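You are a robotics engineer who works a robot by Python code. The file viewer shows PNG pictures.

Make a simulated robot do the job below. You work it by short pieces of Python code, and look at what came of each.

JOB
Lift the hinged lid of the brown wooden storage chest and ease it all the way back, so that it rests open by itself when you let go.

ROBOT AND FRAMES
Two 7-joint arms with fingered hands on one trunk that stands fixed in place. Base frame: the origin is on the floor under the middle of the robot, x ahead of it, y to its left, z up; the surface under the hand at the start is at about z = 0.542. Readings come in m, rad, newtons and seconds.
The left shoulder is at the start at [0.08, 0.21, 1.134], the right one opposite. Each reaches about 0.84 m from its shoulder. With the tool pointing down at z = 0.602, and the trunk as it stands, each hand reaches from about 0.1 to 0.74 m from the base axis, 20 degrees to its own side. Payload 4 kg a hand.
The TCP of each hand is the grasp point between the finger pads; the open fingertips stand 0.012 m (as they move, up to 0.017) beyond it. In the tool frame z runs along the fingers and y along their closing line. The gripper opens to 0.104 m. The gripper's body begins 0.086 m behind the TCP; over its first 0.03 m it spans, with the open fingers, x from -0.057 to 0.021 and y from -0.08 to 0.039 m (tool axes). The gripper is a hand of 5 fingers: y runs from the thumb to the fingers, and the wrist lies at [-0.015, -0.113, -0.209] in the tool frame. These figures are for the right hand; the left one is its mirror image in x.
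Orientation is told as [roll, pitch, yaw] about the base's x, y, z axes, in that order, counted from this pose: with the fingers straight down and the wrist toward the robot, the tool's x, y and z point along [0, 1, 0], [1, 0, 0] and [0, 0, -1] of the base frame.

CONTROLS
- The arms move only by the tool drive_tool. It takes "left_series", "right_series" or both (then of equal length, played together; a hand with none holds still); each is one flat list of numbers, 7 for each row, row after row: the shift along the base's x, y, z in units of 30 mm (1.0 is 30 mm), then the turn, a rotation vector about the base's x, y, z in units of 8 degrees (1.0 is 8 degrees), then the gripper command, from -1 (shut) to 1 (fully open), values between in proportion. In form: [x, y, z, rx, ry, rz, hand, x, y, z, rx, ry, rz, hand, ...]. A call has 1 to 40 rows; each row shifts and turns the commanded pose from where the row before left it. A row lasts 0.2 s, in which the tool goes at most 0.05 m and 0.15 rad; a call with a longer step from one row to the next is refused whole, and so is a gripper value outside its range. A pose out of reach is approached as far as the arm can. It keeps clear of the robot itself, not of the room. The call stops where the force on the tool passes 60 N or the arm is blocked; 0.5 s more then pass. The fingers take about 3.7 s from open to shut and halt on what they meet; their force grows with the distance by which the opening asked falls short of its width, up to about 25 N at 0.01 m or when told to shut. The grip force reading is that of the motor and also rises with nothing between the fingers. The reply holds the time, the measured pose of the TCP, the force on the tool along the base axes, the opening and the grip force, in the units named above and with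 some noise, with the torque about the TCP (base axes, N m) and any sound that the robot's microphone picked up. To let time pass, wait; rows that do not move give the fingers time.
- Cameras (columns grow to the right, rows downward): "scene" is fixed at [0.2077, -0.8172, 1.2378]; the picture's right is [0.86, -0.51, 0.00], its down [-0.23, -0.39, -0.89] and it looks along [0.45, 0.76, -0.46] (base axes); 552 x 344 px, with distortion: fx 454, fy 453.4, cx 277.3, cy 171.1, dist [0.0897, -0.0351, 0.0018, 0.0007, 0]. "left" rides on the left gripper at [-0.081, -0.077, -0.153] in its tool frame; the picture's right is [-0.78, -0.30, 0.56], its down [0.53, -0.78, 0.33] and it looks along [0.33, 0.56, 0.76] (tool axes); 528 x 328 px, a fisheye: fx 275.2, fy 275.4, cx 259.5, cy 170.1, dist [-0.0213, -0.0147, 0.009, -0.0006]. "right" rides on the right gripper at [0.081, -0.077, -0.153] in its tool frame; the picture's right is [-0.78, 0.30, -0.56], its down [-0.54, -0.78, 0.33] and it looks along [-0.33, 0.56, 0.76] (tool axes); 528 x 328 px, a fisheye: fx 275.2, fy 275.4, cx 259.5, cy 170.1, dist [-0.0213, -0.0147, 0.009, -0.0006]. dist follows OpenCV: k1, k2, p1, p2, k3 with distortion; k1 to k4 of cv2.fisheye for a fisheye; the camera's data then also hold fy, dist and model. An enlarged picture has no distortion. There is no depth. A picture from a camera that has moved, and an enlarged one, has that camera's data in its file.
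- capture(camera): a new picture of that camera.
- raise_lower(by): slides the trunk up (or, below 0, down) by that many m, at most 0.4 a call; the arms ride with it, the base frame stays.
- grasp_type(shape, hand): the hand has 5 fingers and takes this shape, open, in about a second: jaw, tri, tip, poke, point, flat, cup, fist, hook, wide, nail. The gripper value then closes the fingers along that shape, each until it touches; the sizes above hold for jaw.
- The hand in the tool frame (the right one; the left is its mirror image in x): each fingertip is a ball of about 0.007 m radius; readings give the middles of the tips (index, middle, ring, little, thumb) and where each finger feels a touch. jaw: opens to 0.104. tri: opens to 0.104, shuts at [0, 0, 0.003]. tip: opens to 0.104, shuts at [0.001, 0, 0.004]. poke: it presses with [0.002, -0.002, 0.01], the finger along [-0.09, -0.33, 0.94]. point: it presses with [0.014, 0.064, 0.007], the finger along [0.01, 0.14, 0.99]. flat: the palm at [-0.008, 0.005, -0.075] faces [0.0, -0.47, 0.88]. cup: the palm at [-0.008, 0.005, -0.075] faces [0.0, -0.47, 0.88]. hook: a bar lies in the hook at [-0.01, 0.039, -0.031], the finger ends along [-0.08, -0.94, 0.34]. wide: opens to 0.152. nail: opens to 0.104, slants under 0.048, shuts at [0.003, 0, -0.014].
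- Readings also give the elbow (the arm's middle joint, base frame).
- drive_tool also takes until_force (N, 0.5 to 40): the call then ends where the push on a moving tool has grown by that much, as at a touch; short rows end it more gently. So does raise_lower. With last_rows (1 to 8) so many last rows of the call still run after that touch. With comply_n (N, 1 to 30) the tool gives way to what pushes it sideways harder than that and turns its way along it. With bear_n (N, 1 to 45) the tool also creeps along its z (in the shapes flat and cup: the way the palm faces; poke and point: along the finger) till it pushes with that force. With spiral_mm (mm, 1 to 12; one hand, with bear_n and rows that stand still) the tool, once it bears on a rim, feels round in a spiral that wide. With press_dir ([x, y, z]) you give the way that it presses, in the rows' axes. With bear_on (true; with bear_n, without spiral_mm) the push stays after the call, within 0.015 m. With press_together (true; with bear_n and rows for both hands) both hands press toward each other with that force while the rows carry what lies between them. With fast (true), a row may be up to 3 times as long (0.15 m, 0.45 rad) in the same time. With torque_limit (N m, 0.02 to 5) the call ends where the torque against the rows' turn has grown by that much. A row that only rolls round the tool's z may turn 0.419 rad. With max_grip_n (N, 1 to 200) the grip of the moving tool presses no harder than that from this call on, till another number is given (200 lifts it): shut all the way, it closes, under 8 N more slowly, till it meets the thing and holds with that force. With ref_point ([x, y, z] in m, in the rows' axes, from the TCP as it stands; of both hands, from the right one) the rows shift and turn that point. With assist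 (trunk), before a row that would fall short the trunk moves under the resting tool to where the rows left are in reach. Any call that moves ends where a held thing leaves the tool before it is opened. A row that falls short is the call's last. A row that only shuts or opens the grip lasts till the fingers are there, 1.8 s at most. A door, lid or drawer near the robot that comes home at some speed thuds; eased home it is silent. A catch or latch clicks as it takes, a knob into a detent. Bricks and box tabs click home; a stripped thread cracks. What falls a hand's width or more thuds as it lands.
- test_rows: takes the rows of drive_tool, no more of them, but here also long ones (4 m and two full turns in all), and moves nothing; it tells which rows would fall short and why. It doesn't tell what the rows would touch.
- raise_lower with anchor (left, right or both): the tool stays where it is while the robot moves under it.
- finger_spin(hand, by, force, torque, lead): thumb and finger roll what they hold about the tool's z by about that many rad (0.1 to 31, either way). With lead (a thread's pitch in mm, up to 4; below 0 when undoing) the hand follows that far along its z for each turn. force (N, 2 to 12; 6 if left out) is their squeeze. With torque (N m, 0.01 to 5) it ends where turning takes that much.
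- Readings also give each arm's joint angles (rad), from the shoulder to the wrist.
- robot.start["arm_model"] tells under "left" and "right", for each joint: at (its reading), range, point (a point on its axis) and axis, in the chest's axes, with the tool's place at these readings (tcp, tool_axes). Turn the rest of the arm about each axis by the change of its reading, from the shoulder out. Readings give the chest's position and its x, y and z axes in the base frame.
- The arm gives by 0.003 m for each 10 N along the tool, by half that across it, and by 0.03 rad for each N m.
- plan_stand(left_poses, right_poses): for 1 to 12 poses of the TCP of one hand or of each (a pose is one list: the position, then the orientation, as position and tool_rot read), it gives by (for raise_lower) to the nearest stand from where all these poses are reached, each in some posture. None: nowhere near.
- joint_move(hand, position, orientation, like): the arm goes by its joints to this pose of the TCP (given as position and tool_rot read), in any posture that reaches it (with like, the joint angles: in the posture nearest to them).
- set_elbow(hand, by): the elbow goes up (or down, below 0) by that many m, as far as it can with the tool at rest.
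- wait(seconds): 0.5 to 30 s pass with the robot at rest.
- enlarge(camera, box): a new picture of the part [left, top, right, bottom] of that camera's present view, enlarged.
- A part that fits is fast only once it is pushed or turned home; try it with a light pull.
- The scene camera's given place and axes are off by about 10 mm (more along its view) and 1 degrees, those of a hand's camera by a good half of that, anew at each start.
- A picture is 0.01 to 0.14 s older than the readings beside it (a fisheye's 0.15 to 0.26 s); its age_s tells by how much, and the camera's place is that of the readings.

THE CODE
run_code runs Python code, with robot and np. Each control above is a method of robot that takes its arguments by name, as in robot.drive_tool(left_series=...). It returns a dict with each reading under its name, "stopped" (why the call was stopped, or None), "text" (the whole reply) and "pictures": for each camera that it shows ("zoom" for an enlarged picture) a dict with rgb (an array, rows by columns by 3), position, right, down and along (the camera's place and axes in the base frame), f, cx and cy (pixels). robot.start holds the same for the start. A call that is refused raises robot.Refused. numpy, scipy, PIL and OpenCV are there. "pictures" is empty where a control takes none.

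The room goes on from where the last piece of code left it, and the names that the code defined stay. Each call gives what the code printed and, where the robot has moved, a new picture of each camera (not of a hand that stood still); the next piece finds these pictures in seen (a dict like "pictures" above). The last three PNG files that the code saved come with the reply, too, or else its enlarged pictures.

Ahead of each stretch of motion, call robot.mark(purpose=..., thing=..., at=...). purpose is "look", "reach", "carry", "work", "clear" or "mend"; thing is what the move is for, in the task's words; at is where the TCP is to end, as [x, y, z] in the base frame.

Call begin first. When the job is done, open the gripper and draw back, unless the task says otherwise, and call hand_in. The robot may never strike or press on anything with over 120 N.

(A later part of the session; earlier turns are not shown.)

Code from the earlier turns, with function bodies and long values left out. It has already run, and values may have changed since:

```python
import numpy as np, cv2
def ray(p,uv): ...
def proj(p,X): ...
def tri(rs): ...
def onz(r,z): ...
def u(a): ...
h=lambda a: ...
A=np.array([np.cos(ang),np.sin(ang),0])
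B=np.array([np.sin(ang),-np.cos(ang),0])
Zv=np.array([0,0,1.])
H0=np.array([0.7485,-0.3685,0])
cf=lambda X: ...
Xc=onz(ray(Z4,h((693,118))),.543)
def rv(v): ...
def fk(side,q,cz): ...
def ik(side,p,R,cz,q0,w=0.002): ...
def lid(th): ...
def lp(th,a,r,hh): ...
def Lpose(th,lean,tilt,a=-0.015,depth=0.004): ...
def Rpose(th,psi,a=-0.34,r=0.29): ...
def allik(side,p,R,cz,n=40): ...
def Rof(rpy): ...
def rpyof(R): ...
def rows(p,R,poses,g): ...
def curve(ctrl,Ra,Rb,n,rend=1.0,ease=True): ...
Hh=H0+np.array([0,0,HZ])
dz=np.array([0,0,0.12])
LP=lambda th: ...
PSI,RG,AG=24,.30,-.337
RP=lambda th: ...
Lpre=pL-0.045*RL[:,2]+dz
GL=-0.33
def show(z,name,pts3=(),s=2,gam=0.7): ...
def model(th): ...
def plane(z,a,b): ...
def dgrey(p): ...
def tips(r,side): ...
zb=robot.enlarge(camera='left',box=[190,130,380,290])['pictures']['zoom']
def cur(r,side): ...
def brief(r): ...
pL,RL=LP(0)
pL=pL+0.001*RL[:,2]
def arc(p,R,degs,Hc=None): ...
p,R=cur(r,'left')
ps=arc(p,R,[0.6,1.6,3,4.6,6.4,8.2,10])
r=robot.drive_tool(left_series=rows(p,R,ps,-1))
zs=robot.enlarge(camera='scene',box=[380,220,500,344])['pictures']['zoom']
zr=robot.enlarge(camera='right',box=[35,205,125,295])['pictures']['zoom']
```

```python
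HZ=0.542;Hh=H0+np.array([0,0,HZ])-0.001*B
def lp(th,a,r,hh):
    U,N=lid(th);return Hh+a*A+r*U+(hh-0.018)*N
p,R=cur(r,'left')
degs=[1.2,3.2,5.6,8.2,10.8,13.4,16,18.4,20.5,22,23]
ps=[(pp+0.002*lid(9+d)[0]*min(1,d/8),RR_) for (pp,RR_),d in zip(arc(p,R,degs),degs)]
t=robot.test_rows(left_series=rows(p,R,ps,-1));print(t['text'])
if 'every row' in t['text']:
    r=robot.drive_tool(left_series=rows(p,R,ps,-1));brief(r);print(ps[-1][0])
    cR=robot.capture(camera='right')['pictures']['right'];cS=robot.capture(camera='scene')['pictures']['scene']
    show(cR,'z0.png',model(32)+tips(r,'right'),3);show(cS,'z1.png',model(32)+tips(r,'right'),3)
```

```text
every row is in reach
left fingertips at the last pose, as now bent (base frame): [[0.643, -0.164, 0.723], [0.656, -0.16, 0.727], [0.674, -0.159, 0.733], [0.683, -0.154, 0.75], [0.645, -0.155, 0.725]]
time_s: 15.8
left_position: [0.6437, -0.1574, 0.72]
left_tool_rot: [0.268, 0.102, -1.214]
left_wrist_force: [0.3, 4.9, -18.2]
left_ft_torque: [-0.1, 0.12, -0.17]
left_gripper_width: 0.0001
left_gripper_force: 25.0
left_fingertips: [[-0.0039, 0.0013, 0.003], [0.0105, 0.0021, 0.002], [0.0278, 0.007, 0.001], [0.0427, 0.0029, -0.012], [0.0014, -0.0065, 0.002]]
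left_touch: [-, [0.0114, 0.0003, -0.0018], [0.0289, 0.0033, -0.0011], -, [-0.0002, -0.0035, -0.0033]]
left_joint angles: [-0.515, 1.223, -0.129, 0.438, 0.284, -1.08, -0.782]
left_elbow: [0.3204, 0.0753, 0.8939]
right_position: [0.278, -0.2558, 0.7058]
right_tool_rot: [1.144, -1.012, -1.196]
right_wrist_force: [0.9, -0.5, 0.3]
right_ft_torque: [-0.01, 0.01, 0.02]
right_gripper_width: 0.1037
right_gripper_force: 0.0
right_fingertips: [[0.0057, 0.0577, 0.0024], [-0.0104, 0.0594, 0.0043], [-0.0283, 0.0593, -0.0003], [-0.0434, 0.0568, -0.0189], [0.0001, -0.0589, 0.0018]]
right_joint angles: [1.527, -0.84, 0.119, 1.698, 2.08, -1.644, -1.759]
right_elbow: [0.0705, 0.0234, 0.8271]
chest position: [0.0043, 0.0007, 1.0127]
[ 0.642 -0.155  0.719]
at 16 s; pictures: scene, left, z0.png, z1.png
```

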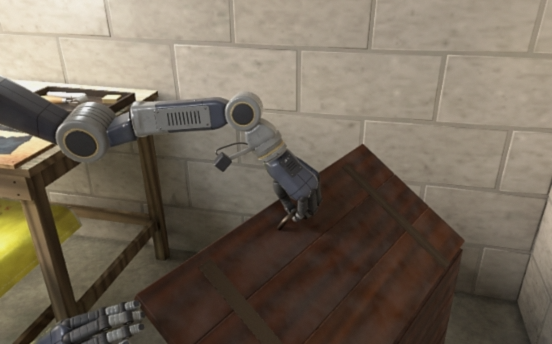

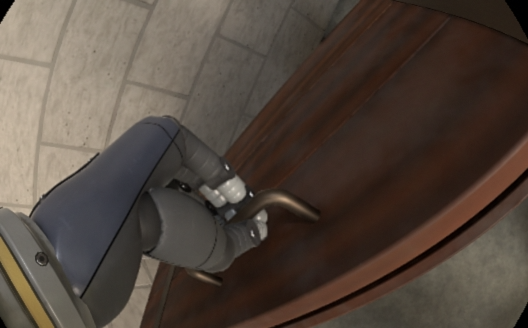

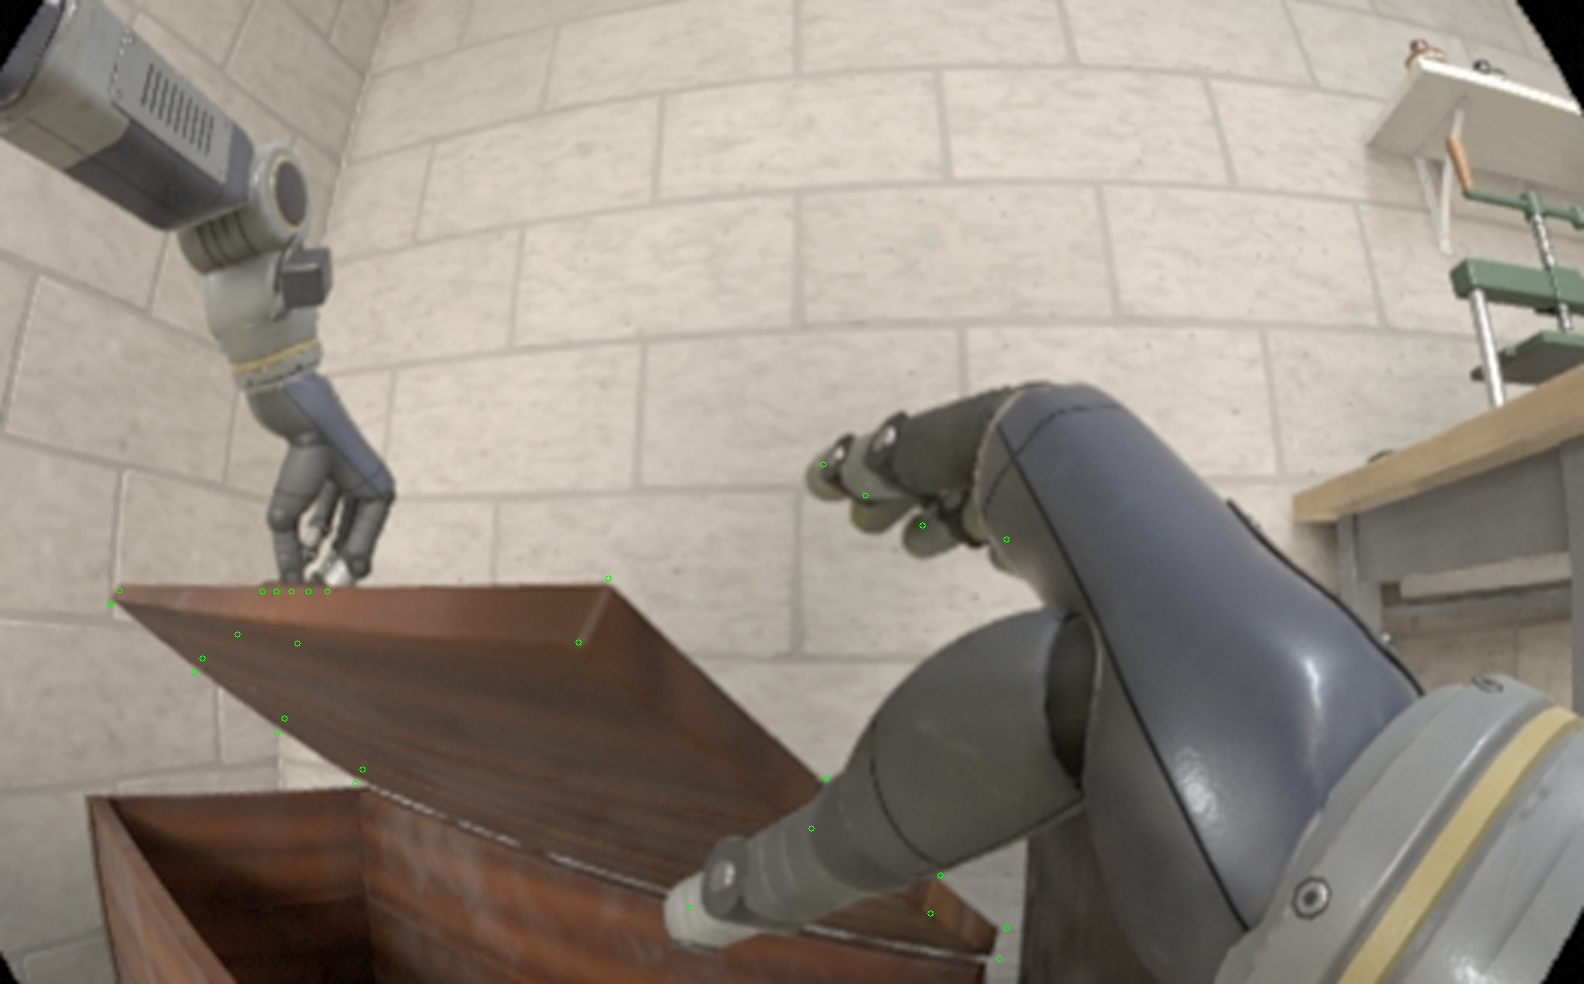

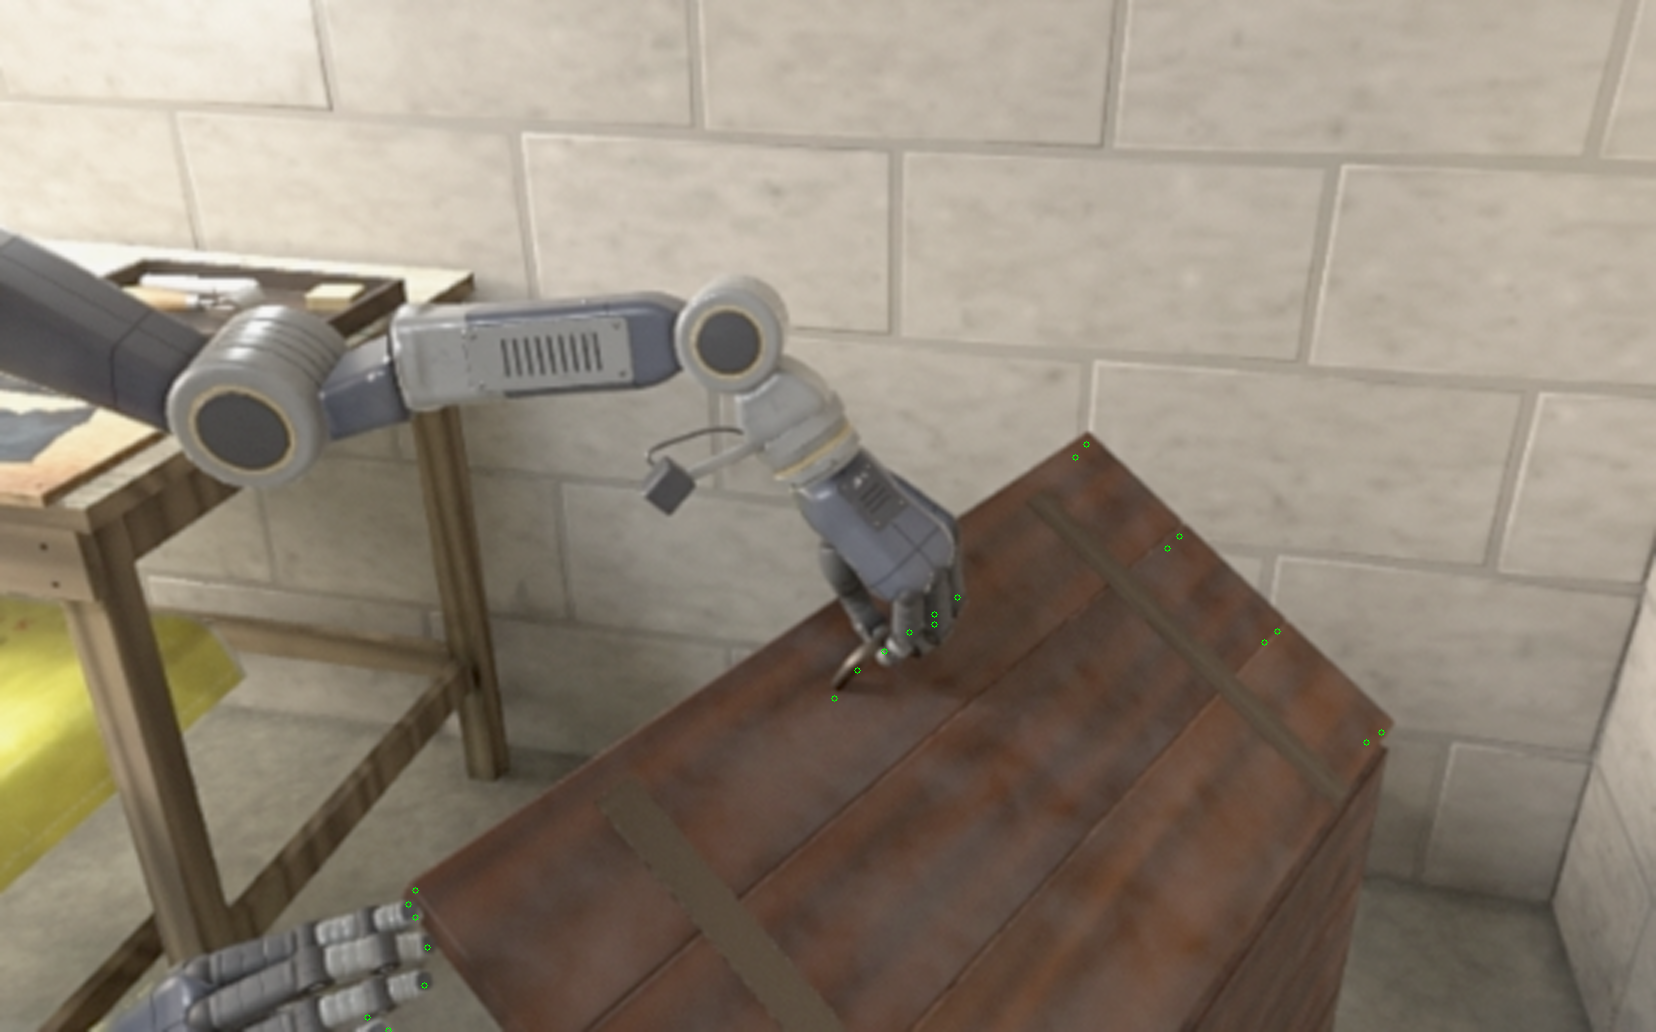

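```python
AG=-0.334
def Rpose(th,psi,a,r_):
    U,N=lid(th);y=N;z=A*np.cos(np.radians(psi))-U*np.sin(np.radians(psi));x=np.cross(y,z)
    return lp(th,a,r_,0.010),np.array([x,y,z]).T
p,R=cur(r,'right');pR,RR=Rpose(32.2,PSI,AG,0.302)
ps=curve([p,pR],R,RR,7);g=[0.85,0.7,0.55,0.4,0.25,0.1,-0.05]
t=robot.test_rows(right_series=rows(p,R,ps+arc(pR,RR,range(3,88,3)),0));print(t['text'],pR)
if 'every row' in t['text']:
    robot.mark(purpose='reach',thing='edge of the hinged lid',at=pR.round(3).tolist())
    r=robot.drive_tool(right_series=rows(p,R,ps,g)+[0,0,0,0,0,0,-1]*3);brief(r)
    zr=robot.enlarge(camera='right',box=[190,130,380,310])['pictures']['zoom']
    zs=robot.enlarge(camera='scene',box=[110,270,220,343])['pictures']['zoom']
    show(zr,'z0.png');show(zs,'z1.png')
```

```text
every row is in reach
right fingertips at the last pose, as now bent (base frame): [[0.509, -0.665, 0.786], [0.501, -0.661, 0.771], [0.488, -0.659, 0.759], [0.465, -0.663, 0.755], [0.469, -0.569, 0.838]] [ 0.343 -0.245  0.696]
time_s: 20.5
left_position: [0.6436, -0.1573, 0.7197]
left_tool_rot: [0.268, 0.102, -1.214]
left_wrist_force: [-0.8, 5.4, -17.3]
left_mean force: [-0.55, 5.85, -16.87]
left_ft_torque: [-0.14, 0.05, -0.13]
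left_gripper_width: 0.0001
left_gripper_force: 24.6
left_fingertips: [[-0.0039, 0.0013, 0.003], [0.0105, 0.0021, 0.002], [0.0278, 0.007, 0.001], [0.0427, 0.0029, -0.012], [0.0014, -0.0065, 0.002]]
left_touch: [-, [0.0116, 0.0006, -0.002], [0.0291, 0.0035, -0.0008], -, [-0.0007, -0.0039, -0.005]]
left_joint angles: [-0.515, 1.222, -0.129, 0.44, 0.284, -1.08, -0.782]
left_elbow: [0.3185, 0.0768, 0.8919]
right_position: [0.3434, -0.2435, 0.6971]
right_tool_rot: [1.148, -1.012, -1.197]
right_wrist_force: [2.2, -0.6, 0.8]
right_mean force: [0.08, -0.27, 0.83]
right_ft_torque: [-0.2, 0.02, 0.1]
right_gripper_width: 0.0123
right_gripper_force: 25.3
right_fingertips: [[0.0068, 0.0128, 0.0037], [-0.0113, 0.0133, 0.0041], [-0.0279, 0.0138, 0.0006], [-0.0433, 0.0138, -0.0113], [0.0005, -0.016, 0.0026]]
right_touch: [[0.006, 0.009, 0.0043], [-0.0108, 0.0092, 0.0039], [-0.0277, 0.009, -0.0005], [-0.0428, 0.0089, -0.012], [-0.0006, -0.0115, 0.0032]]
right_joint angles: [1.573, -0.846, -0.119, 1.658, 2.025, -1.491, -1.89]
right_elbow: [0.0761, 0.027, 0.8284]
chest position: [0.0044, 0.0009, 1.0123]
at 21 s; pictures: scene, right, z0.png, z1.png
```

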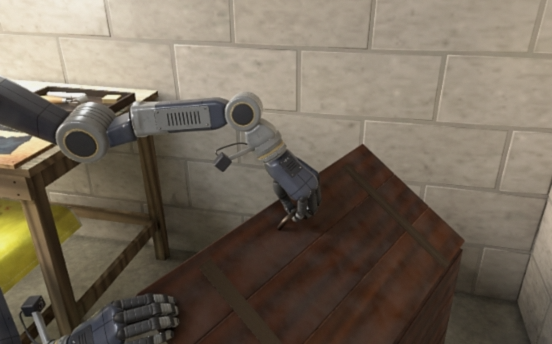

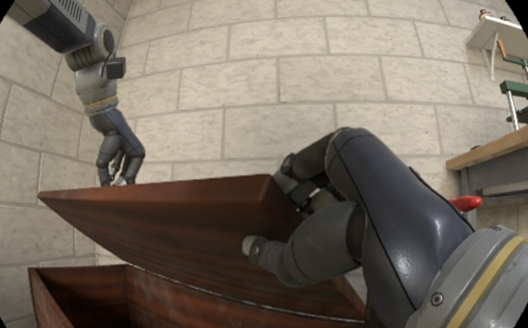

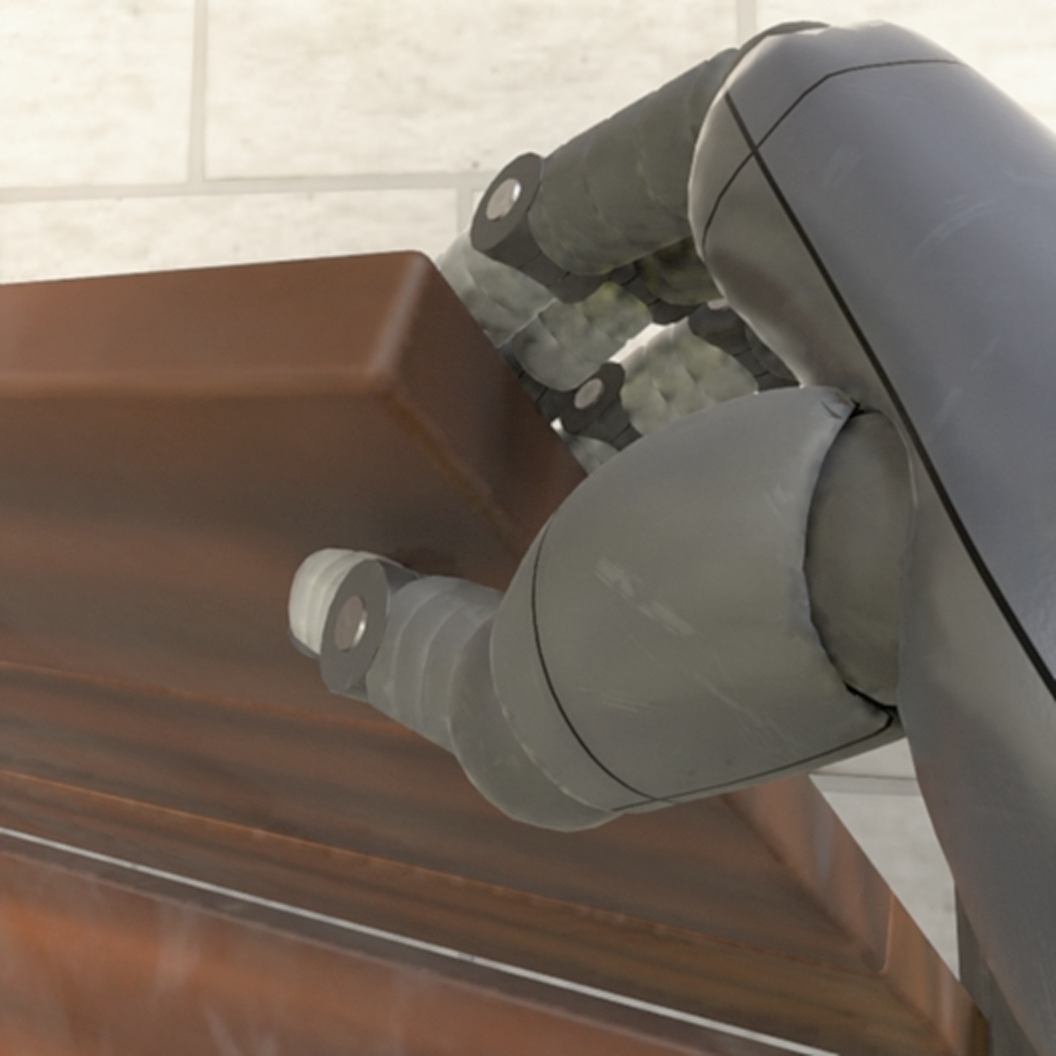

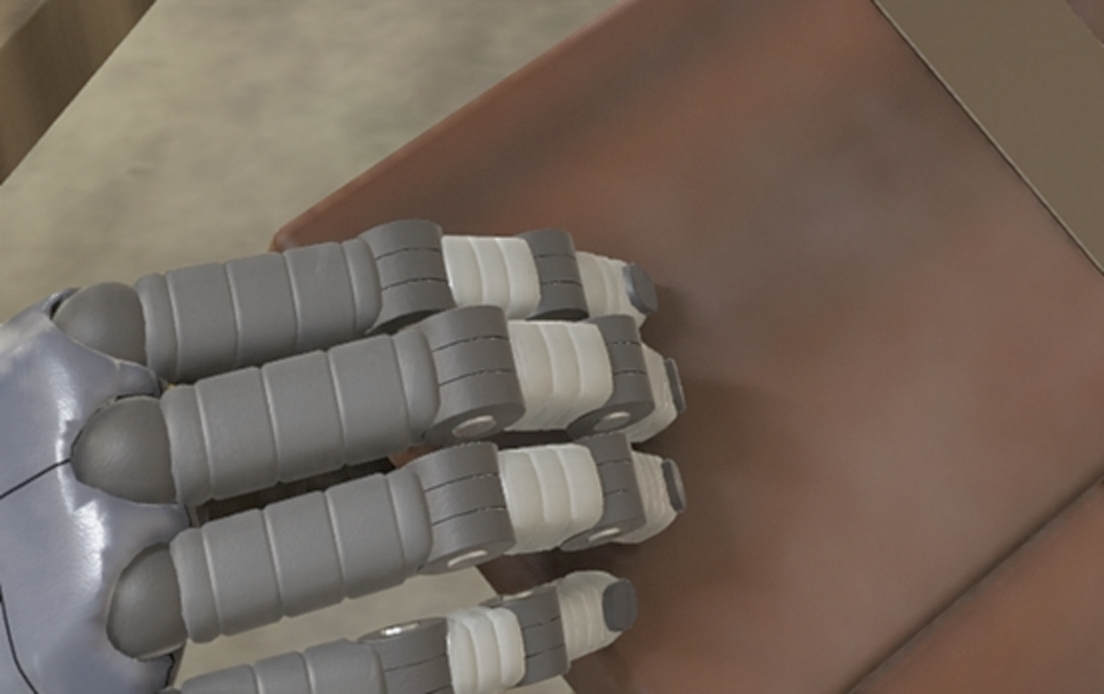

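```python
p,R=cur(r,'right');pR0,RR0=p,R
robot.mark(purpose='work',thing='hinged lid of the brown wooden storage chest',at=arc(p,R,[1.6])[0][0].round(3).tolist())
r=robot.drive_tool(right_series=rows(p,R,arc(p,R,[0.5,1.1,1.6]),-1));brief(r)
```

```text
time_s: 21.6
left_position: [0.6449, -0.1617, 0.7246]
left_tool_rot: [0.272, 0.096, -1.216]
left_wrist_force: [-0.2, 2.7, -13.9]
left_ft_torque: [-0.08, 0.09, -0.17]
left_gripper_width: 0.0001
left_gripper_force: 25.1
left_fingertips: [[-0.0039, 0.0021, 0.0017], [0.0105, 0.0021, 0.002], [0.0273, 0.0071, 0.0016], [0.0423, 0.0016, -0.0118], [0.0011, -0.0061, 0.0022]]
left_touch: [[-0.0051, 0.004, -0.0118], [0.0115, 0.0011, -0.0019], [0.0289, 0.0032, -0.0009], -, [0.0002, -0.004, -0.0041]]
left_joint angles: [-0.518, 1.229, -0.129, 0.442, 0.284, -1.08, -0.778]
left_elbow: [0.3196, 0.077, 0.8957]
right_position: [0.3444, -0.2483, 0.7023]
right_tool_rot: [1.14, -0.984, -1.189]
right_wrist_force: [3.2, 1.8, -4.6]
right_ft_torque: [-0.17, 0.01, 0.07]
right_gripper_width: 0.0116
right_gripper_force: 25.2
right_fingertips: [[0.0063, 0.0117, 0.0025], [-0.0113, 0.0133, 0.0041], [-0.0279, 0.0138, 0.0006], [-0.0435, 0.012, -0.0114], [0.0005, -0.0169, 0.0029]]
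right_touch: [[0.0057, 0.0071, 0.0031], [-0.0106, 0.008, 0.004], [-0.0279, 0.0077, -0.0011], [-0.0434, 0.0083, -0.0117], [-0.0005, -0.0116, 0.0028]]
right_joint angles: [1.571, -0.864, -0.12, 1.705, 2.011, -1.456, -1.847]
right_elbow: [0.0784, 0.0325, 0.8336]
chest position: [0.0048, 0.0005, 1.0122]
at 22 s; pictures: scene, right, left
```

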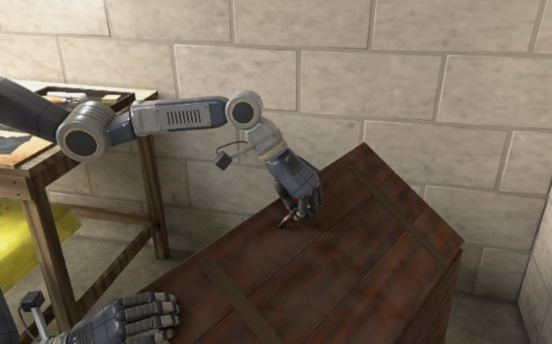

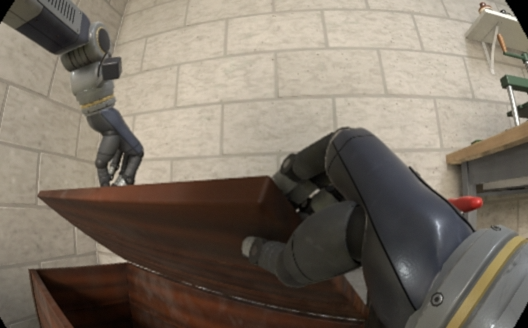

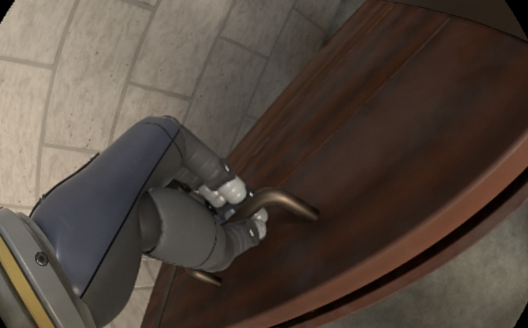

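```python
p,R=cur(r,'right')
robot.mark(purpose='work',thing='hinged lid of the brown wooden storage chest',at=arc(p,R,[2.4])[0][0].round(3).tolist())
r=robot.drive_tool(right_series=rows(p,R,arc(p,R,[0.7,1.6,2.4]),-1));brief(r)
```

```text
time_s: 22.6
left_position: [0.6459, -0.1629, 0.7289]
left_tool_rot: [0.278, 0.087, -1.217]
left_wrist_force: [4.4, -1.8, -9.5]
left_ft_torque: [0.01, 0.13, -0.11]
left_gripper_width: 0.0001
left_gripper_force: 24.8
left_fingertips: [[-0.007, 0.003, 0.0026], [0.01, 0.002, 0.0023], [0.0282, 0.0077, 0.0027], [0.0423, 0.0016, -0.0118], [-0.0002, -0.0039, 0.0006]]
left_touch: [[-0.0074, 0.0059, -0.0122], [0.0082, 0.0024, -0.001], [0.0278, 0.005, -0.0014], -, [0.0001, -0.0022, -0.0039]]
left_joint angles: [-0.52, 1.239, -0.131, 0.438, 0.284, -1.075, -0.777]
left_elbow: [0.3242, 0.074, 0.8975]
right_position: [0.3469, -0.2526, 0.7109]
right_tool_rot: [1.141, -0.933, -1.192]
right_wrist_force: [-0.7, 6.1, -9.2]
right_ft_torque: [-0.09, 0.09, 0.12]
right_gripper_width: 0.0116
right_gripper_force: 24.8
right_fingertips: [[0.0067, 0.0107, 0.0036], [-0.0102, 0.0114, 0.0044], [-0.0277, 0.0128, -0.0017], [-0.0435, 0.012, -0.0114], [0.0, -0.0176, 0.0029]]
right_touch: [[0.0071, 0.0054, 0.0032], [-0.0112, 0.0071, 0.0041], [-0.0279, 0.0071, -0.0005], [-0.0437, 0.0067, -0.0109], [0.0001, -0.0141, 0.0023]]
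right_joint angles: [1.534, -0.881, -0.127, 1.763, 2.014, -1.379, -1.789]
right_elbow: [0.0675, 0.0314, 0.836]
chest position: [0.0045, 0.0005, 1.0122]
at 23 s; pictures: scene, right, left
```

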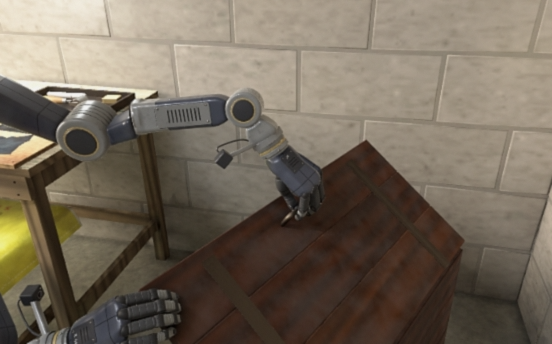

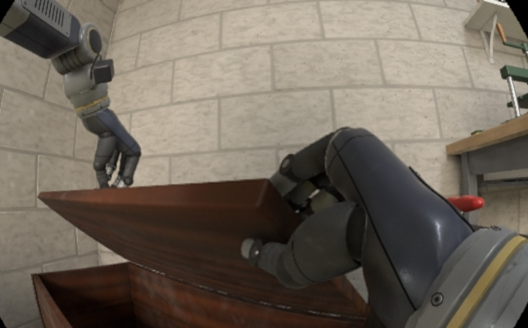

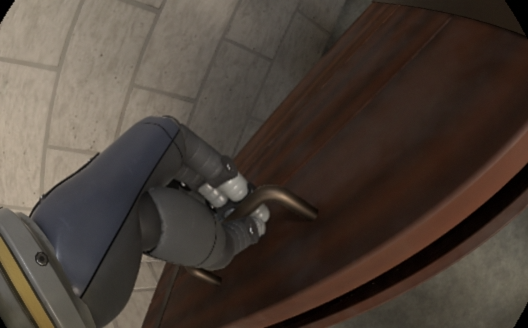

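```python
p,R=cur(r,'left');Lend=np.array([0.565,-0.015,0.81])
robot.mark(purpose='clear',thing='lid handle of the brown wooden storage chest',at=Lend.tolist())
r=robot.drive_tool(left_series=[0,0,0,0,0,0,-0.38]);brief(r)
p,R=cur(r,'left')
ok=r['right_position'][2]>0.695 and r['right_gripper_width']>0.008 and r['right_fingertips'][4][1]>-0.028 and r['left_gripper_width']>0.025 and np.linalg.norm(r['left_wrist_force'])<4
print('ok',ok)
if ok:
    ps=curve([p,p-0.07*R[:,2],p-0.09*R[:,2],Lend],R,R,9)
    t=robot.test_rows(left_series=rows(p,R,ps,0));print(t['text'])
    if 'every row' in t['text']:
        r=robot.drive_tool(left_series=rows(p,R,ps,[-0.35,-0.3,-0.2,-0.1,0,0.1,0.2,0.3,0.4]));brief(r)
```

```text
time_s: 24.9
left_position: [0.6454, -0.1631, 0.7322]
left_tool_rot: [0.272, 0.091, -1.22]
left_wrist_force: [-0.1, 0.4, 0.0]
left_mean force: [0.53, -0.1, -4.1]
left_ft_torque: [0.02, -0.03, 0.06]
left_gripper_width: 0.032
left_gripper_force: 0.0
left_fingertips: [[-0.0057, 0.0233, 0.0044], [0.0095, 0.024, 0.0035], [0.0276, 0.0249, -0.0004], [0.0425, 0.0243, -0.0125], [-0.0006, -0.0236, 0.0028]]
left_joint angles: [-0.52, 1.257, -0.126, 0.408, 0.29, -1.073, -0.787]
left_elbow: [0.3215, 0.0711, 0.9024]
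right_position: [0.346, -0.2507, 0.709]
right_tool_rot: [1.141, -0.933, -1.19]
right_wrist_force: [-1.7, 8.8, -12.3]
right_mean force: [-0.25, 6.78, -10.71]
right_ft_torque: [-0.09, 0.08, 0.08]
right_gripper_width: 0.0116
right_gripper_force: 24.7
right_fingertips: [[0.005, 0.0096, 0.0026], [-0.011, 0.0113, 0.0032], [-0.0275, 0.0121, -0.0011], [-0.0427, 0.011, -0.0115], [-0.0006, -0.0191, 0.0035]]
right_touch: [[0.0051, 0.005, 0.0026], [-0.0118, 0.006, 0.0021], [-0.0272, 0.0061, -0.0008], [-0.0442, 0.0057, -0.013], [-0.0016, -0.0146, 0.0033]]
right_joint angles: [1.536, -0.881, -0.129, 1.758, 2.012, -1.377, -1.792]
right_elbow: [0.0699, 0.0325, 0.8384]
chest position: [0.0029, 0.0006, 1.0133]
ok True
every row is in reach
left fingertips at the last pose, as now bent (base frame): [[0.569, -0.037, 0.797], [0.584, -0.033, 0.802], [0.599, -0.028, 0.81], [0.611, -0.026, 0.825], [0.558, 0.008, 0.804]]
time_s: 27.9
left_position: [0.5677, -0.0161, 0.8038]
left_tool_rot: [0.283, 0.09, -1.21]
left_wrist_force: [-0.1, -0.6, -0.6]
left_ft_torque: [-0.01, 0.02, -0.03]
left_gripper_width: 0.0733
left_gripper_force: 0.0
left_fingertips: [[-0.0065, 0.0437, 0.0039], [0.0111, 0.0432, 0.0039], [0.0275, 0.0437, 0.0004], [0.0421, 0.0421, -0.0126], [0.0003, -0.0438, 0.0026]]
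left_joint angles: [-0.29, 0.901, -0.103, 1.377, 0.326, -1.691, -0.801]
left_elbow: [0.294, 0.1476, 0.8132]
right_position: [0.3459, -0.2508, 0.709]
right_tool_rot: [1.138, -0.934, -1.191]
right_wrist_force: [-2.3, 8.0, -13.7]
right_ft_torque: [-0.17, 0.04, 0.1]
right_gripper_width: 0.0109
right_gripper_force: 25.2
right_fingertips: [[0.0067, 0.0098, 0.0034], [-0.011, 0.0113, 0.0032], [-0.0275, 0.0121, -0.0011], [-0.044, 0.0111, -0.0122], [-0.0006, -0.0191, 0.0035]]
right_touch: [[0.0064, 0.0048, 0.0029], [-0.0108, 0.0065, 0.0028], [-0.028, 0.0059, -0.001], [-0.0443, 0.0053, -0.0122], [0.0002, -0.0151, 0.0033]]
right_joint angles: [1.536, -0.88, -0.127, 1.758, 2.012, -1.377, -1.794]
right_elbow: [0.0716, 0.0359, 0.8384]
chest position: [0.0027, 0.0008, 1.0133]
at 28 s; pictures: scene, left
```

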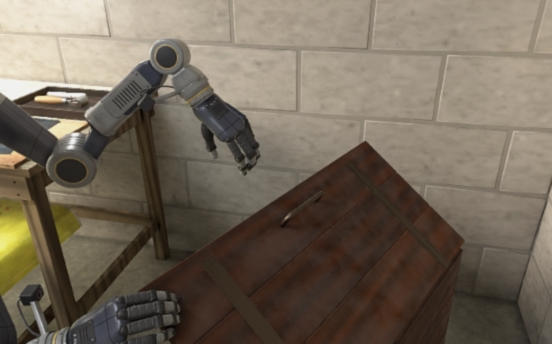

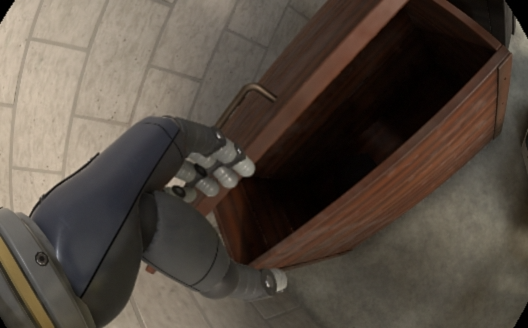

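```python
def ease(a,b,n):
    s=np.linspace(0,1,n+1)[1:];return a+(b-a)*(0.35*s+0.65*(3*s*s-2*s**3))
def RA(th): return arc(pR0,RR0,[th-32.2])[0]
def rep(r):
    p,R=cur(r,'right');v=p-Hh;th=np.degrees(np.arctan2(v[2],-v@B))+np.degrees(0.008/0.302);U,N=lid(th)
    F=np.array(r.get('right_mean force',r['right_wrist_force']))
    print('angle',round(th,1),'radius',round(np.hypot(v[2],v@B),4),'a',round(v@A,4),'F(a,radial,tang)',np.array([F@A,F@U,F@N]).round(1),'stopped',r['stopped'])
r.pop('right_mean force',None);rep(r)
ps=[RA(t) for t in ease(36.2,85,18)];rr=rows(*RA(36.2),ps,-1)
t=robot.test_rows(right_series=rr);print(t['text'])
if 'every row' in t['text']:
    robot.mark(purpose='work',thing='hinged lid of the brown wooden storage chest',at=ps[-1][0].round(3).tolist())
    r=robot.drive_tool(right_series=rr);brief(r);rep(r)
```

```text
angle 34.9 radius 0.3033 a -0.3337 F(a,radial,tang) [  0.7  -1.  -16. ] stopped None
every row is in reach
right fingertips at the last pose, as now bent (base frame): [[0.431, -0.463, 0.848], [0.425, -0.467, 0.833], [0.417, -0.473, 0.82], [0.401, -0.479, 0.809], [0.418, -0.437, 0.84]]
time_s: 31.9
left_position: [0.5659, -0.0159, 0.8057]
left_tool_rot: [0.283, 0.09, -1.21]
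left_wrist_force: [0.5, 0.0, 0.4]
left_ft_torque: [0.0, -0.02, 0.0]
left_gripper_width: 0.0733
left_gripper_force: 0.0
left_fingertips: [[-0.0065, 0.0437, 0.0039], [0.0111, 0.0432, 0.0039], [0.0275, 0.0437, 0.0004], [0.0421, 0.0421, -0.0126], [0.0003, -0.0438, 0.0026]]
left_joint angles: [-0.291, 0.901, -0.103, 1.379, 0.326, -1.691, -0.801]
left_elbow: [0.294, 0.1476, 0.8132]
right_position: [0.424, -0.4542, 0.8437]
right_tool_rot: [1.155, -0.096, -1.203]
right_wrist_force: [2.2, 2.8, 1.5]
right_ft_torque: [-0.26, -0.08, 0.17]
right_gripper_width: 0.0113
right_gripper_force: 24.6
right_fingertips: [[0.0052, 0.0118, 0.0026], [-0.0109, 0.0128, 0.0046], [-0.0267, 0.0123, 0.0002], [-0.0445, 0.0114, -0.0123], [0.0004, -0.0177, 0.003]]
right_touch: [[0.0042, 0.0069, 0.0028], [-0.0119, 0.0071, 0.0035], [-0.0263, 0.0078, -0.0003], [-0.0432, 0.0077, -0.012], [0.0001, -0.0121, 0.0032]]
right_joint angles: [1.518, 0.082, -0.48, 2.126, 0.787, -1.094, 0.634]
right_elbow: [0.0709, -0.2211, 0.7117]
chest position: [0.0032, -0.0007, 1.0134]
angle 84.8 radius 0.3038 a -0.3337 F(a,radial,tang) [ 3.1  1.7 -1.7] stopped None
at 32 s; pictures: scene, right
```

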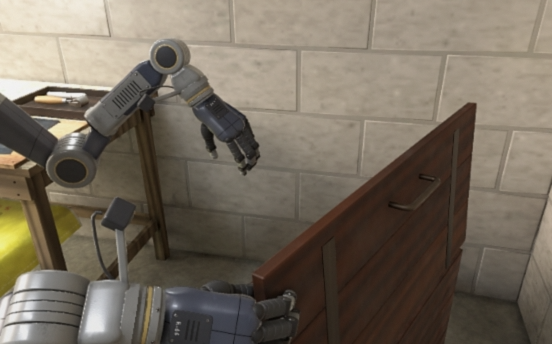

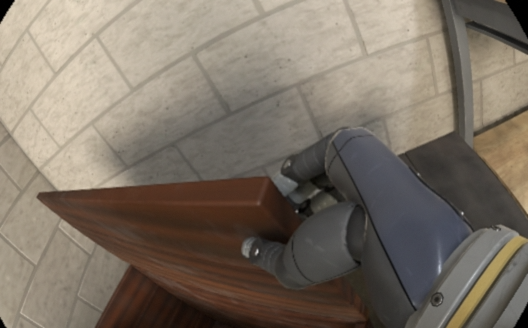

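```python
ths=np.arange(86.5,118.1,1.5)
ps=[RA(t) for t in ths];rr=rows(*RA(85),ps,-1)
t=robot.test_rows(right_series=rr);print(t['text'])
if 'every row' in t['text']:
    robot.mark(purpose='work',thing='hinged lid of the brown wooden storage chest',at=RA(107)[0].round(3).tolist())
    r=robot.drive_tool(right_series=rr,until_force=3);brief(r);rep(r)
```

```text
every row is in reach
right fingertips at the last pose, as now bent (base frame): [[0.492, -0.624, 0.81], [0.484, -0.619, 0.797], [0.473, -0.617, 0.786], [0.454, -0.619, 0.776], [0.48, -0.599, 0.82]]
time_s: 34.2
left_position: [0.5661, -0.0164, 0.8057]
left_tool_rot: [0.283, 0.091, -1.211]
left_wrist_force: [-0.6, 0.6, -0.4]
left_ft_torque: [0.01, -0.02, 0.04]
left_gripper_width: 0.0733
left_gripper_force: 0.0
left_fingertips: [[-0.0065, 0.0437, 0.0039], [0.0111, 0.0432, 0.0039], [0.0275, 0.0437, 0.0004], [0.0421, 0.0421, -0.0126], [0.0003, -0.0438, 0.0026]]
left_joint angles: [-0.291, 0.901, -0.103, 1.379, 0.326, -1.691, -0.801]
left_elbow: [0.294, 0.1476, 0.8132]
right_position: [0.4362, -0.4909, 0.8463]
right_tool_rot: [1.156, 0.029, -1.199]
right_wrist_force: [3.1, 1.0, 0.8]
right_ft_torque: [-0.28, -0.13, 0.15]
right_gripper_width: 0.0113
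right_gripper_force: 24.8
right_fingertips: [[0.0044, 0.0132, 0.0038], [-0.0113, 0.0125, 0.004], [-0.0277, 0.0135, 0.0004], [-0.0428, 0.0123, -0.012], [0.0004, -0.0151, 0.0026]]
right_touch: [[0.0049, 0.0082, 0.0034], [-0.0112, 0.008, 0.0042], [-0.0277, 0.0084, -0.0005], [-0.0435, 0.0081, -0.0115], [-0.0004, -0.0116, 0.0026]]
right_joint angles: [1.48, 0.288, -0.452, 1.986, 0.81, -1.176, 0.808]
right_elbow: [0.0756, -0.2789, 0.719]
chest position: [0.0037, -0.0011, 1.0134]
stopped in row 6 (right hand): the force on the tool changed by as much as was asked; the commanded pose now lies on the row's line, as far along as the tool got
angle 92.1 radius 0.3043 a -0.3354 F(a,radial,tang) [3.3 0.8 0.1] stopped stopped in row 6 (right hand): the force on the tool changed by as much as was asked; the commanded pose now lies on the row's line, as far along as the tool got
at 34 s; pictures: scene, right
```

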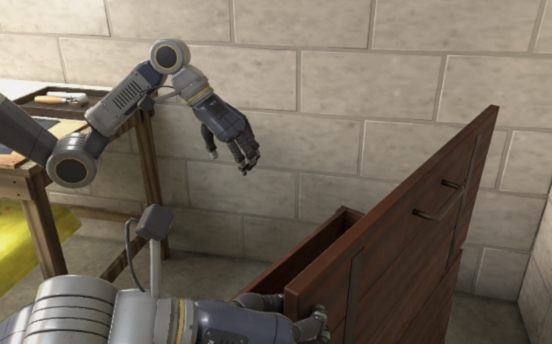

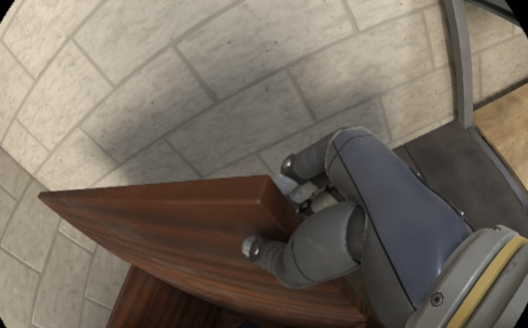

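```python
ths=np.arange(93.6,118.1,1.5)
ps=[RA(t) for t in ths];rr=rows(*RA(92.1),ps,-1)
r=robot.drive_tool(right_series=rr,until_force=6);brief(r);rep(r)
```

```text
time_s: 37.1
left_position: [0.5671, -0.0161, 0.8054]
left_tool_rot: [0.282, 0.088, -1.208]
left_wrist_force: [-0.4, 0.1, 0.4]
left_ft_torque: [0.0, 0.0, 0.0]
left_gripper_width: 0.0733
left_gripper_force: 0.0
left_fingertips: [[-0.0065, 0.0437, 0.0039], [0.0111, 0.0432, 0.0039], [0.0275, 0.0437, 0.0004], [0.0421, 0.0421, -0.0126], [0.0003, -0.0438, 0.0026]]
left_joint angles: [-0.291, 0.902, -0.103, 1.377, 0.326, -1.691, -0.801]
left_elbow: [0.294, 0.1476, 0.8132]
right_position: [0.4536, -0.533, 0.8454]
right_tool_rot: [1.162, 0.189, -1.194]
right_wrist_force: [0.0, 0.8, 1.3]
right_ft_torque: [-0.19, -0.14, 0.15]
right_gripper_width: 0.0106
right_gripper_force: 24.6
right_fingertips: [[0.0046, 0.0119, 0.003], [-0.0117, 0.0123, 0.0035], [-0.0277, 0.0135, 0.0004], [-0.0443, 0.0124, -0.0113], [-0.0011, -0.0171, 0.003]]
right_touch: [[0.0047, 0.0065, 0.0042], [-0.012, 0.0081, 0.004], [-0.0276, 0.0079, 0.0002], [-0.0437, 0.0083, -0.0117], [-0.0015, -0.0134, 0.0031]]
right_joint angles: [1.431, 0.487, -0.412, 1.775, 0.871, -1.25, 0.925]
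right_elbow: [0.0912, -0.3312, 0.7387]
chest position: [0.0031, -0.0011, 1.0134]
stopped in row 7 (right hand): the force on the tool changed by as much as was asked; the commanded pose now lies on the row's line, as far along as the tool got
angle 100.7 radius 0.3073 a -0.3343 F(a,radial,tang) [ 0.3  1.1 -1. ] stopped stopped in row 7 (right hand): the force on the tool changed by as much as was asked; the commanded pose now lies on the row's line, as far along as the tool got
at 37 s; pictures: scene, right
```

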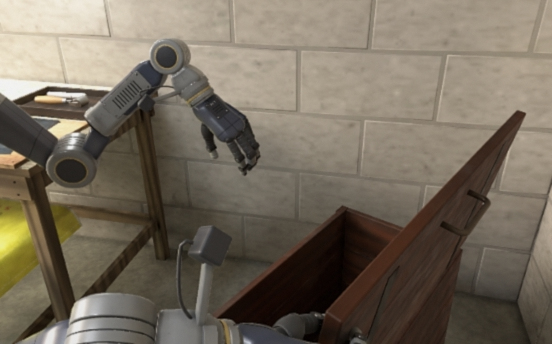

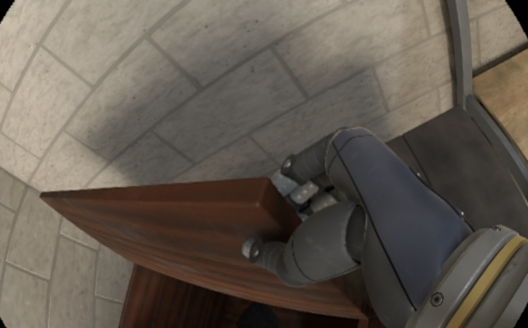

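```python
r=robot.wait(seconds=0.5);rep(r);print(r['right_mean force'],r['right_fingertips'])
zA=robot.enlarge(camera='scene',box=[440,90,550,180])['pictures']['zoom']
show(zA,'z0.png',[Xc+0.346*lid(t)[0] for t in (96,98,100,102,104)])
cL=robot.capture(camera='left')['pictures']['left'];show(cL,'z1.png',model(100),3)
```

```text
angle 100.7 radius 0.3073 a -0.3343 F(a,radial,tang) [ 0.   2.1 -2.2] stopped None
[-0.59, 1.65, 2.43] [[0.0046, 0.0119, 0.003], [-0.0117, 0.0123, 0.0035], [-0.0277, 0.0135, 0.0004], [-0.0443, 0.0124, -0.0113], [-0.0011, -0.0171, 0.003]]
at 38 s; pictures: scene, z0.png, z1.png
```

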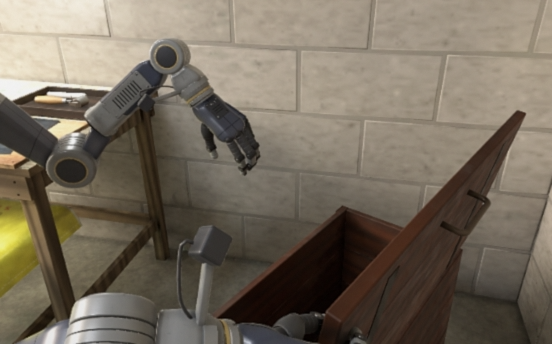

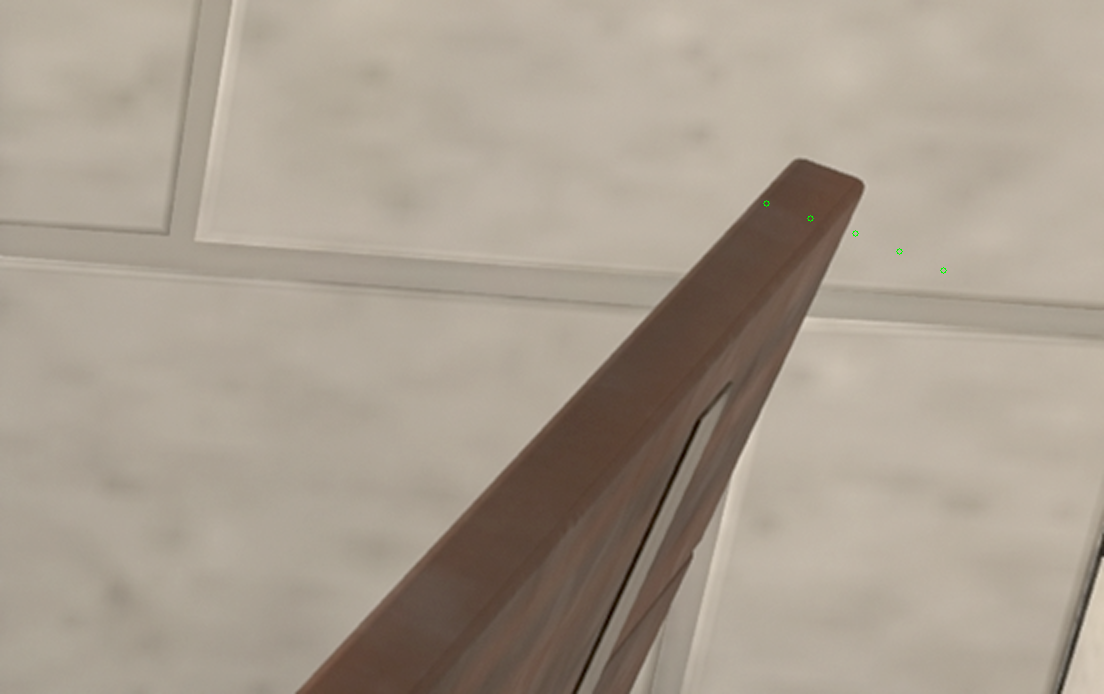

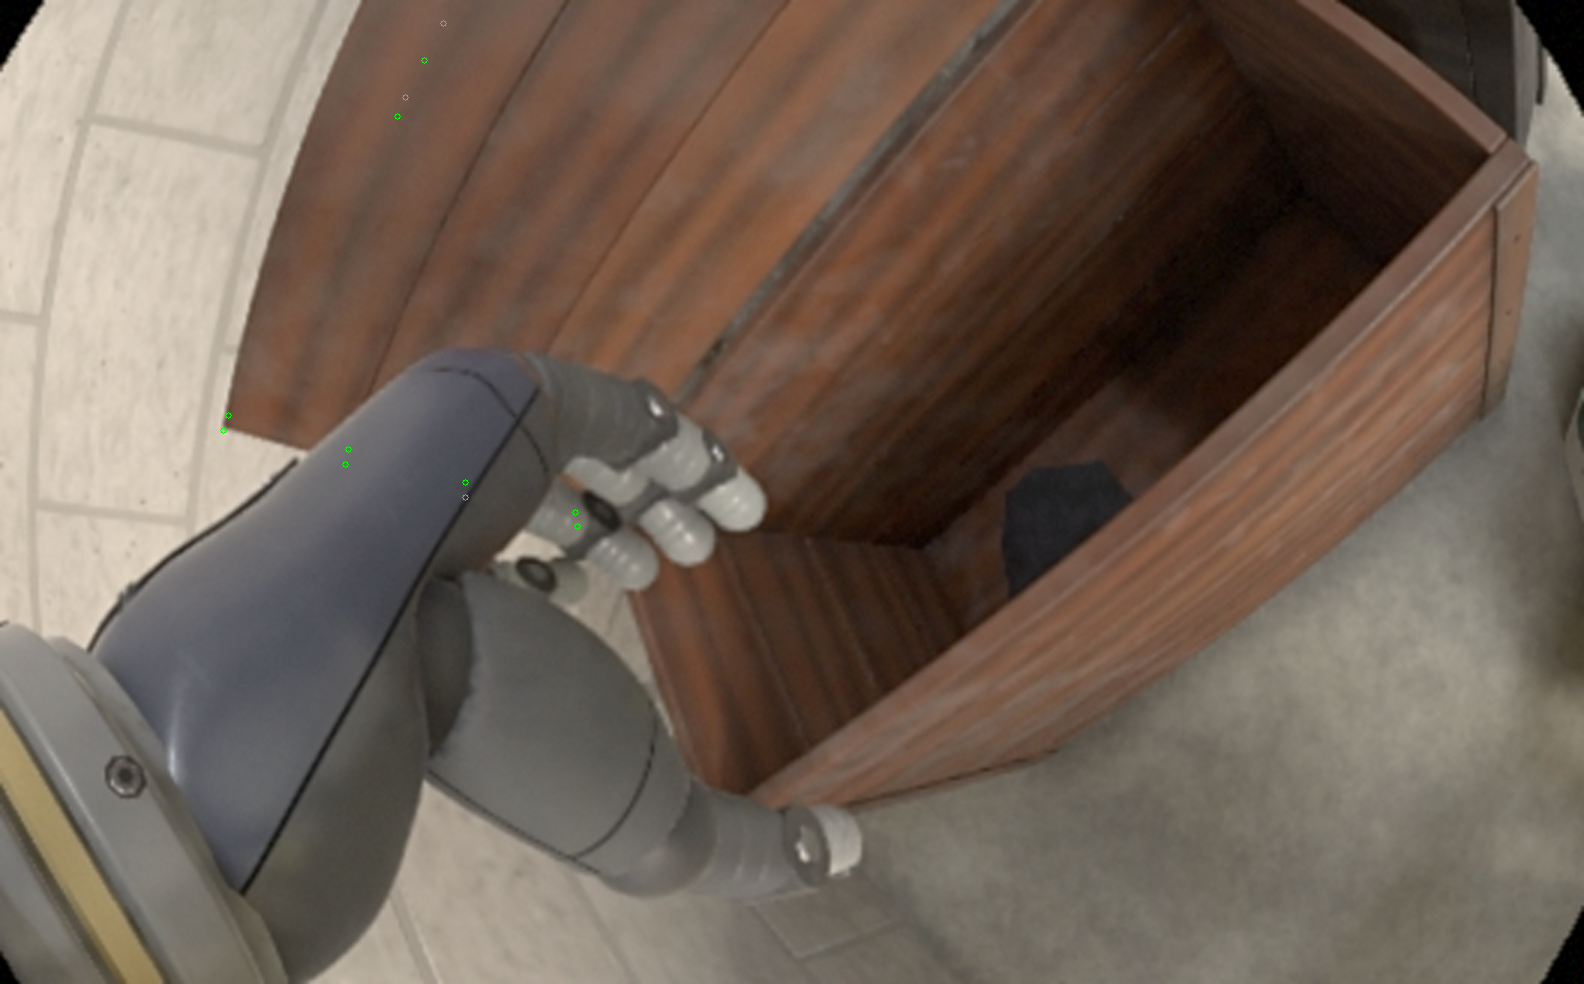

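```python
p,R=cur(r,'right');Rend=p-0.11*R[:,2]+np.array([0,0,0.035])
robot.mark(purpose='clear',thing='hinged lid of the brown wooden storage chest',at=Rend.round(3).tolist())
r=robot.drive_tool(right_series=[0,0,0,0,0,0,0.0]);brief(r);r.pop('right_mean force',None);rep(r)
zB=robot.enlarge(camera='scene',box=[440,90,550,180])['pictures']['zoom']
show(zB,'z0.png',[Xc+0.346*lid(t)[0] for t in (96,98,100,102,104)]);print(Rend)
```

```text
time_s: 40.0
left_position: [0.5671, -0.0158, 0.8054]
left_tool_rot: [0.282, 0.091, -1.207]
left_wrist_force: [-0.8, -0.4, -0.9]
left_mean force: [0.03, -0.07, -0.13]
left_ft_torque: [-0.02, 0.01, -0.02]
left_gripper_width: 0.0733
left_gripper_force: 0.1
left_fingertips: [[-0.0065, 0.0437, 0.0039], [0.0111, 0.0432, 0.0039], [0.0275, 0.0437, 0.0004], [0.0421, 0.0421, -0.0126], [0.0003, -0.0438, 0.0026]]
left_joint angles: [-0.29, 0.901, -0.103, 1.379, 0.326, -1.691, -0.801]
left_elbow: [0.294, 0.1476, 0.8132]
right_position: [0.454, -0.5326, 0.8452]
right_tool_rot: [1.158, 0.196, -1.198]
right_wrist_force: [0.0, -0.2, -0.3]
right_mean force: [-0.1, 0.08, 0.4]
right_ft_torque: [0.0, 0.0, 0.01]
right_gripper_width: 0.0517
right_gripper_force: 0.0
right_fingertips: [[0.0055, 0.0334, 0.004], [-0.011, 0.033, 0.004], [-0.0282, 0.0333, 0.0], [-0.0427, 0.0356, -0.0121], [0.0004, -0.0343, 0.0035]]
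right_joint angles: [1.429, 0.487, -0.412, 1.78, 0.862, -1.255, 0.939]
right_elbow: [0.0876, -0.3333, 0.7393]
chest position: [0.0015, -0.0014, 1.0129]
angle 100.6 radius 0.3071 a -0.3337 F(a,radial,tang) [-0.1 -0.3  0.2] stopped None
[ 0.363 -0.578  0.923]
at 40 s; pictures: scene, right, z0.png
```

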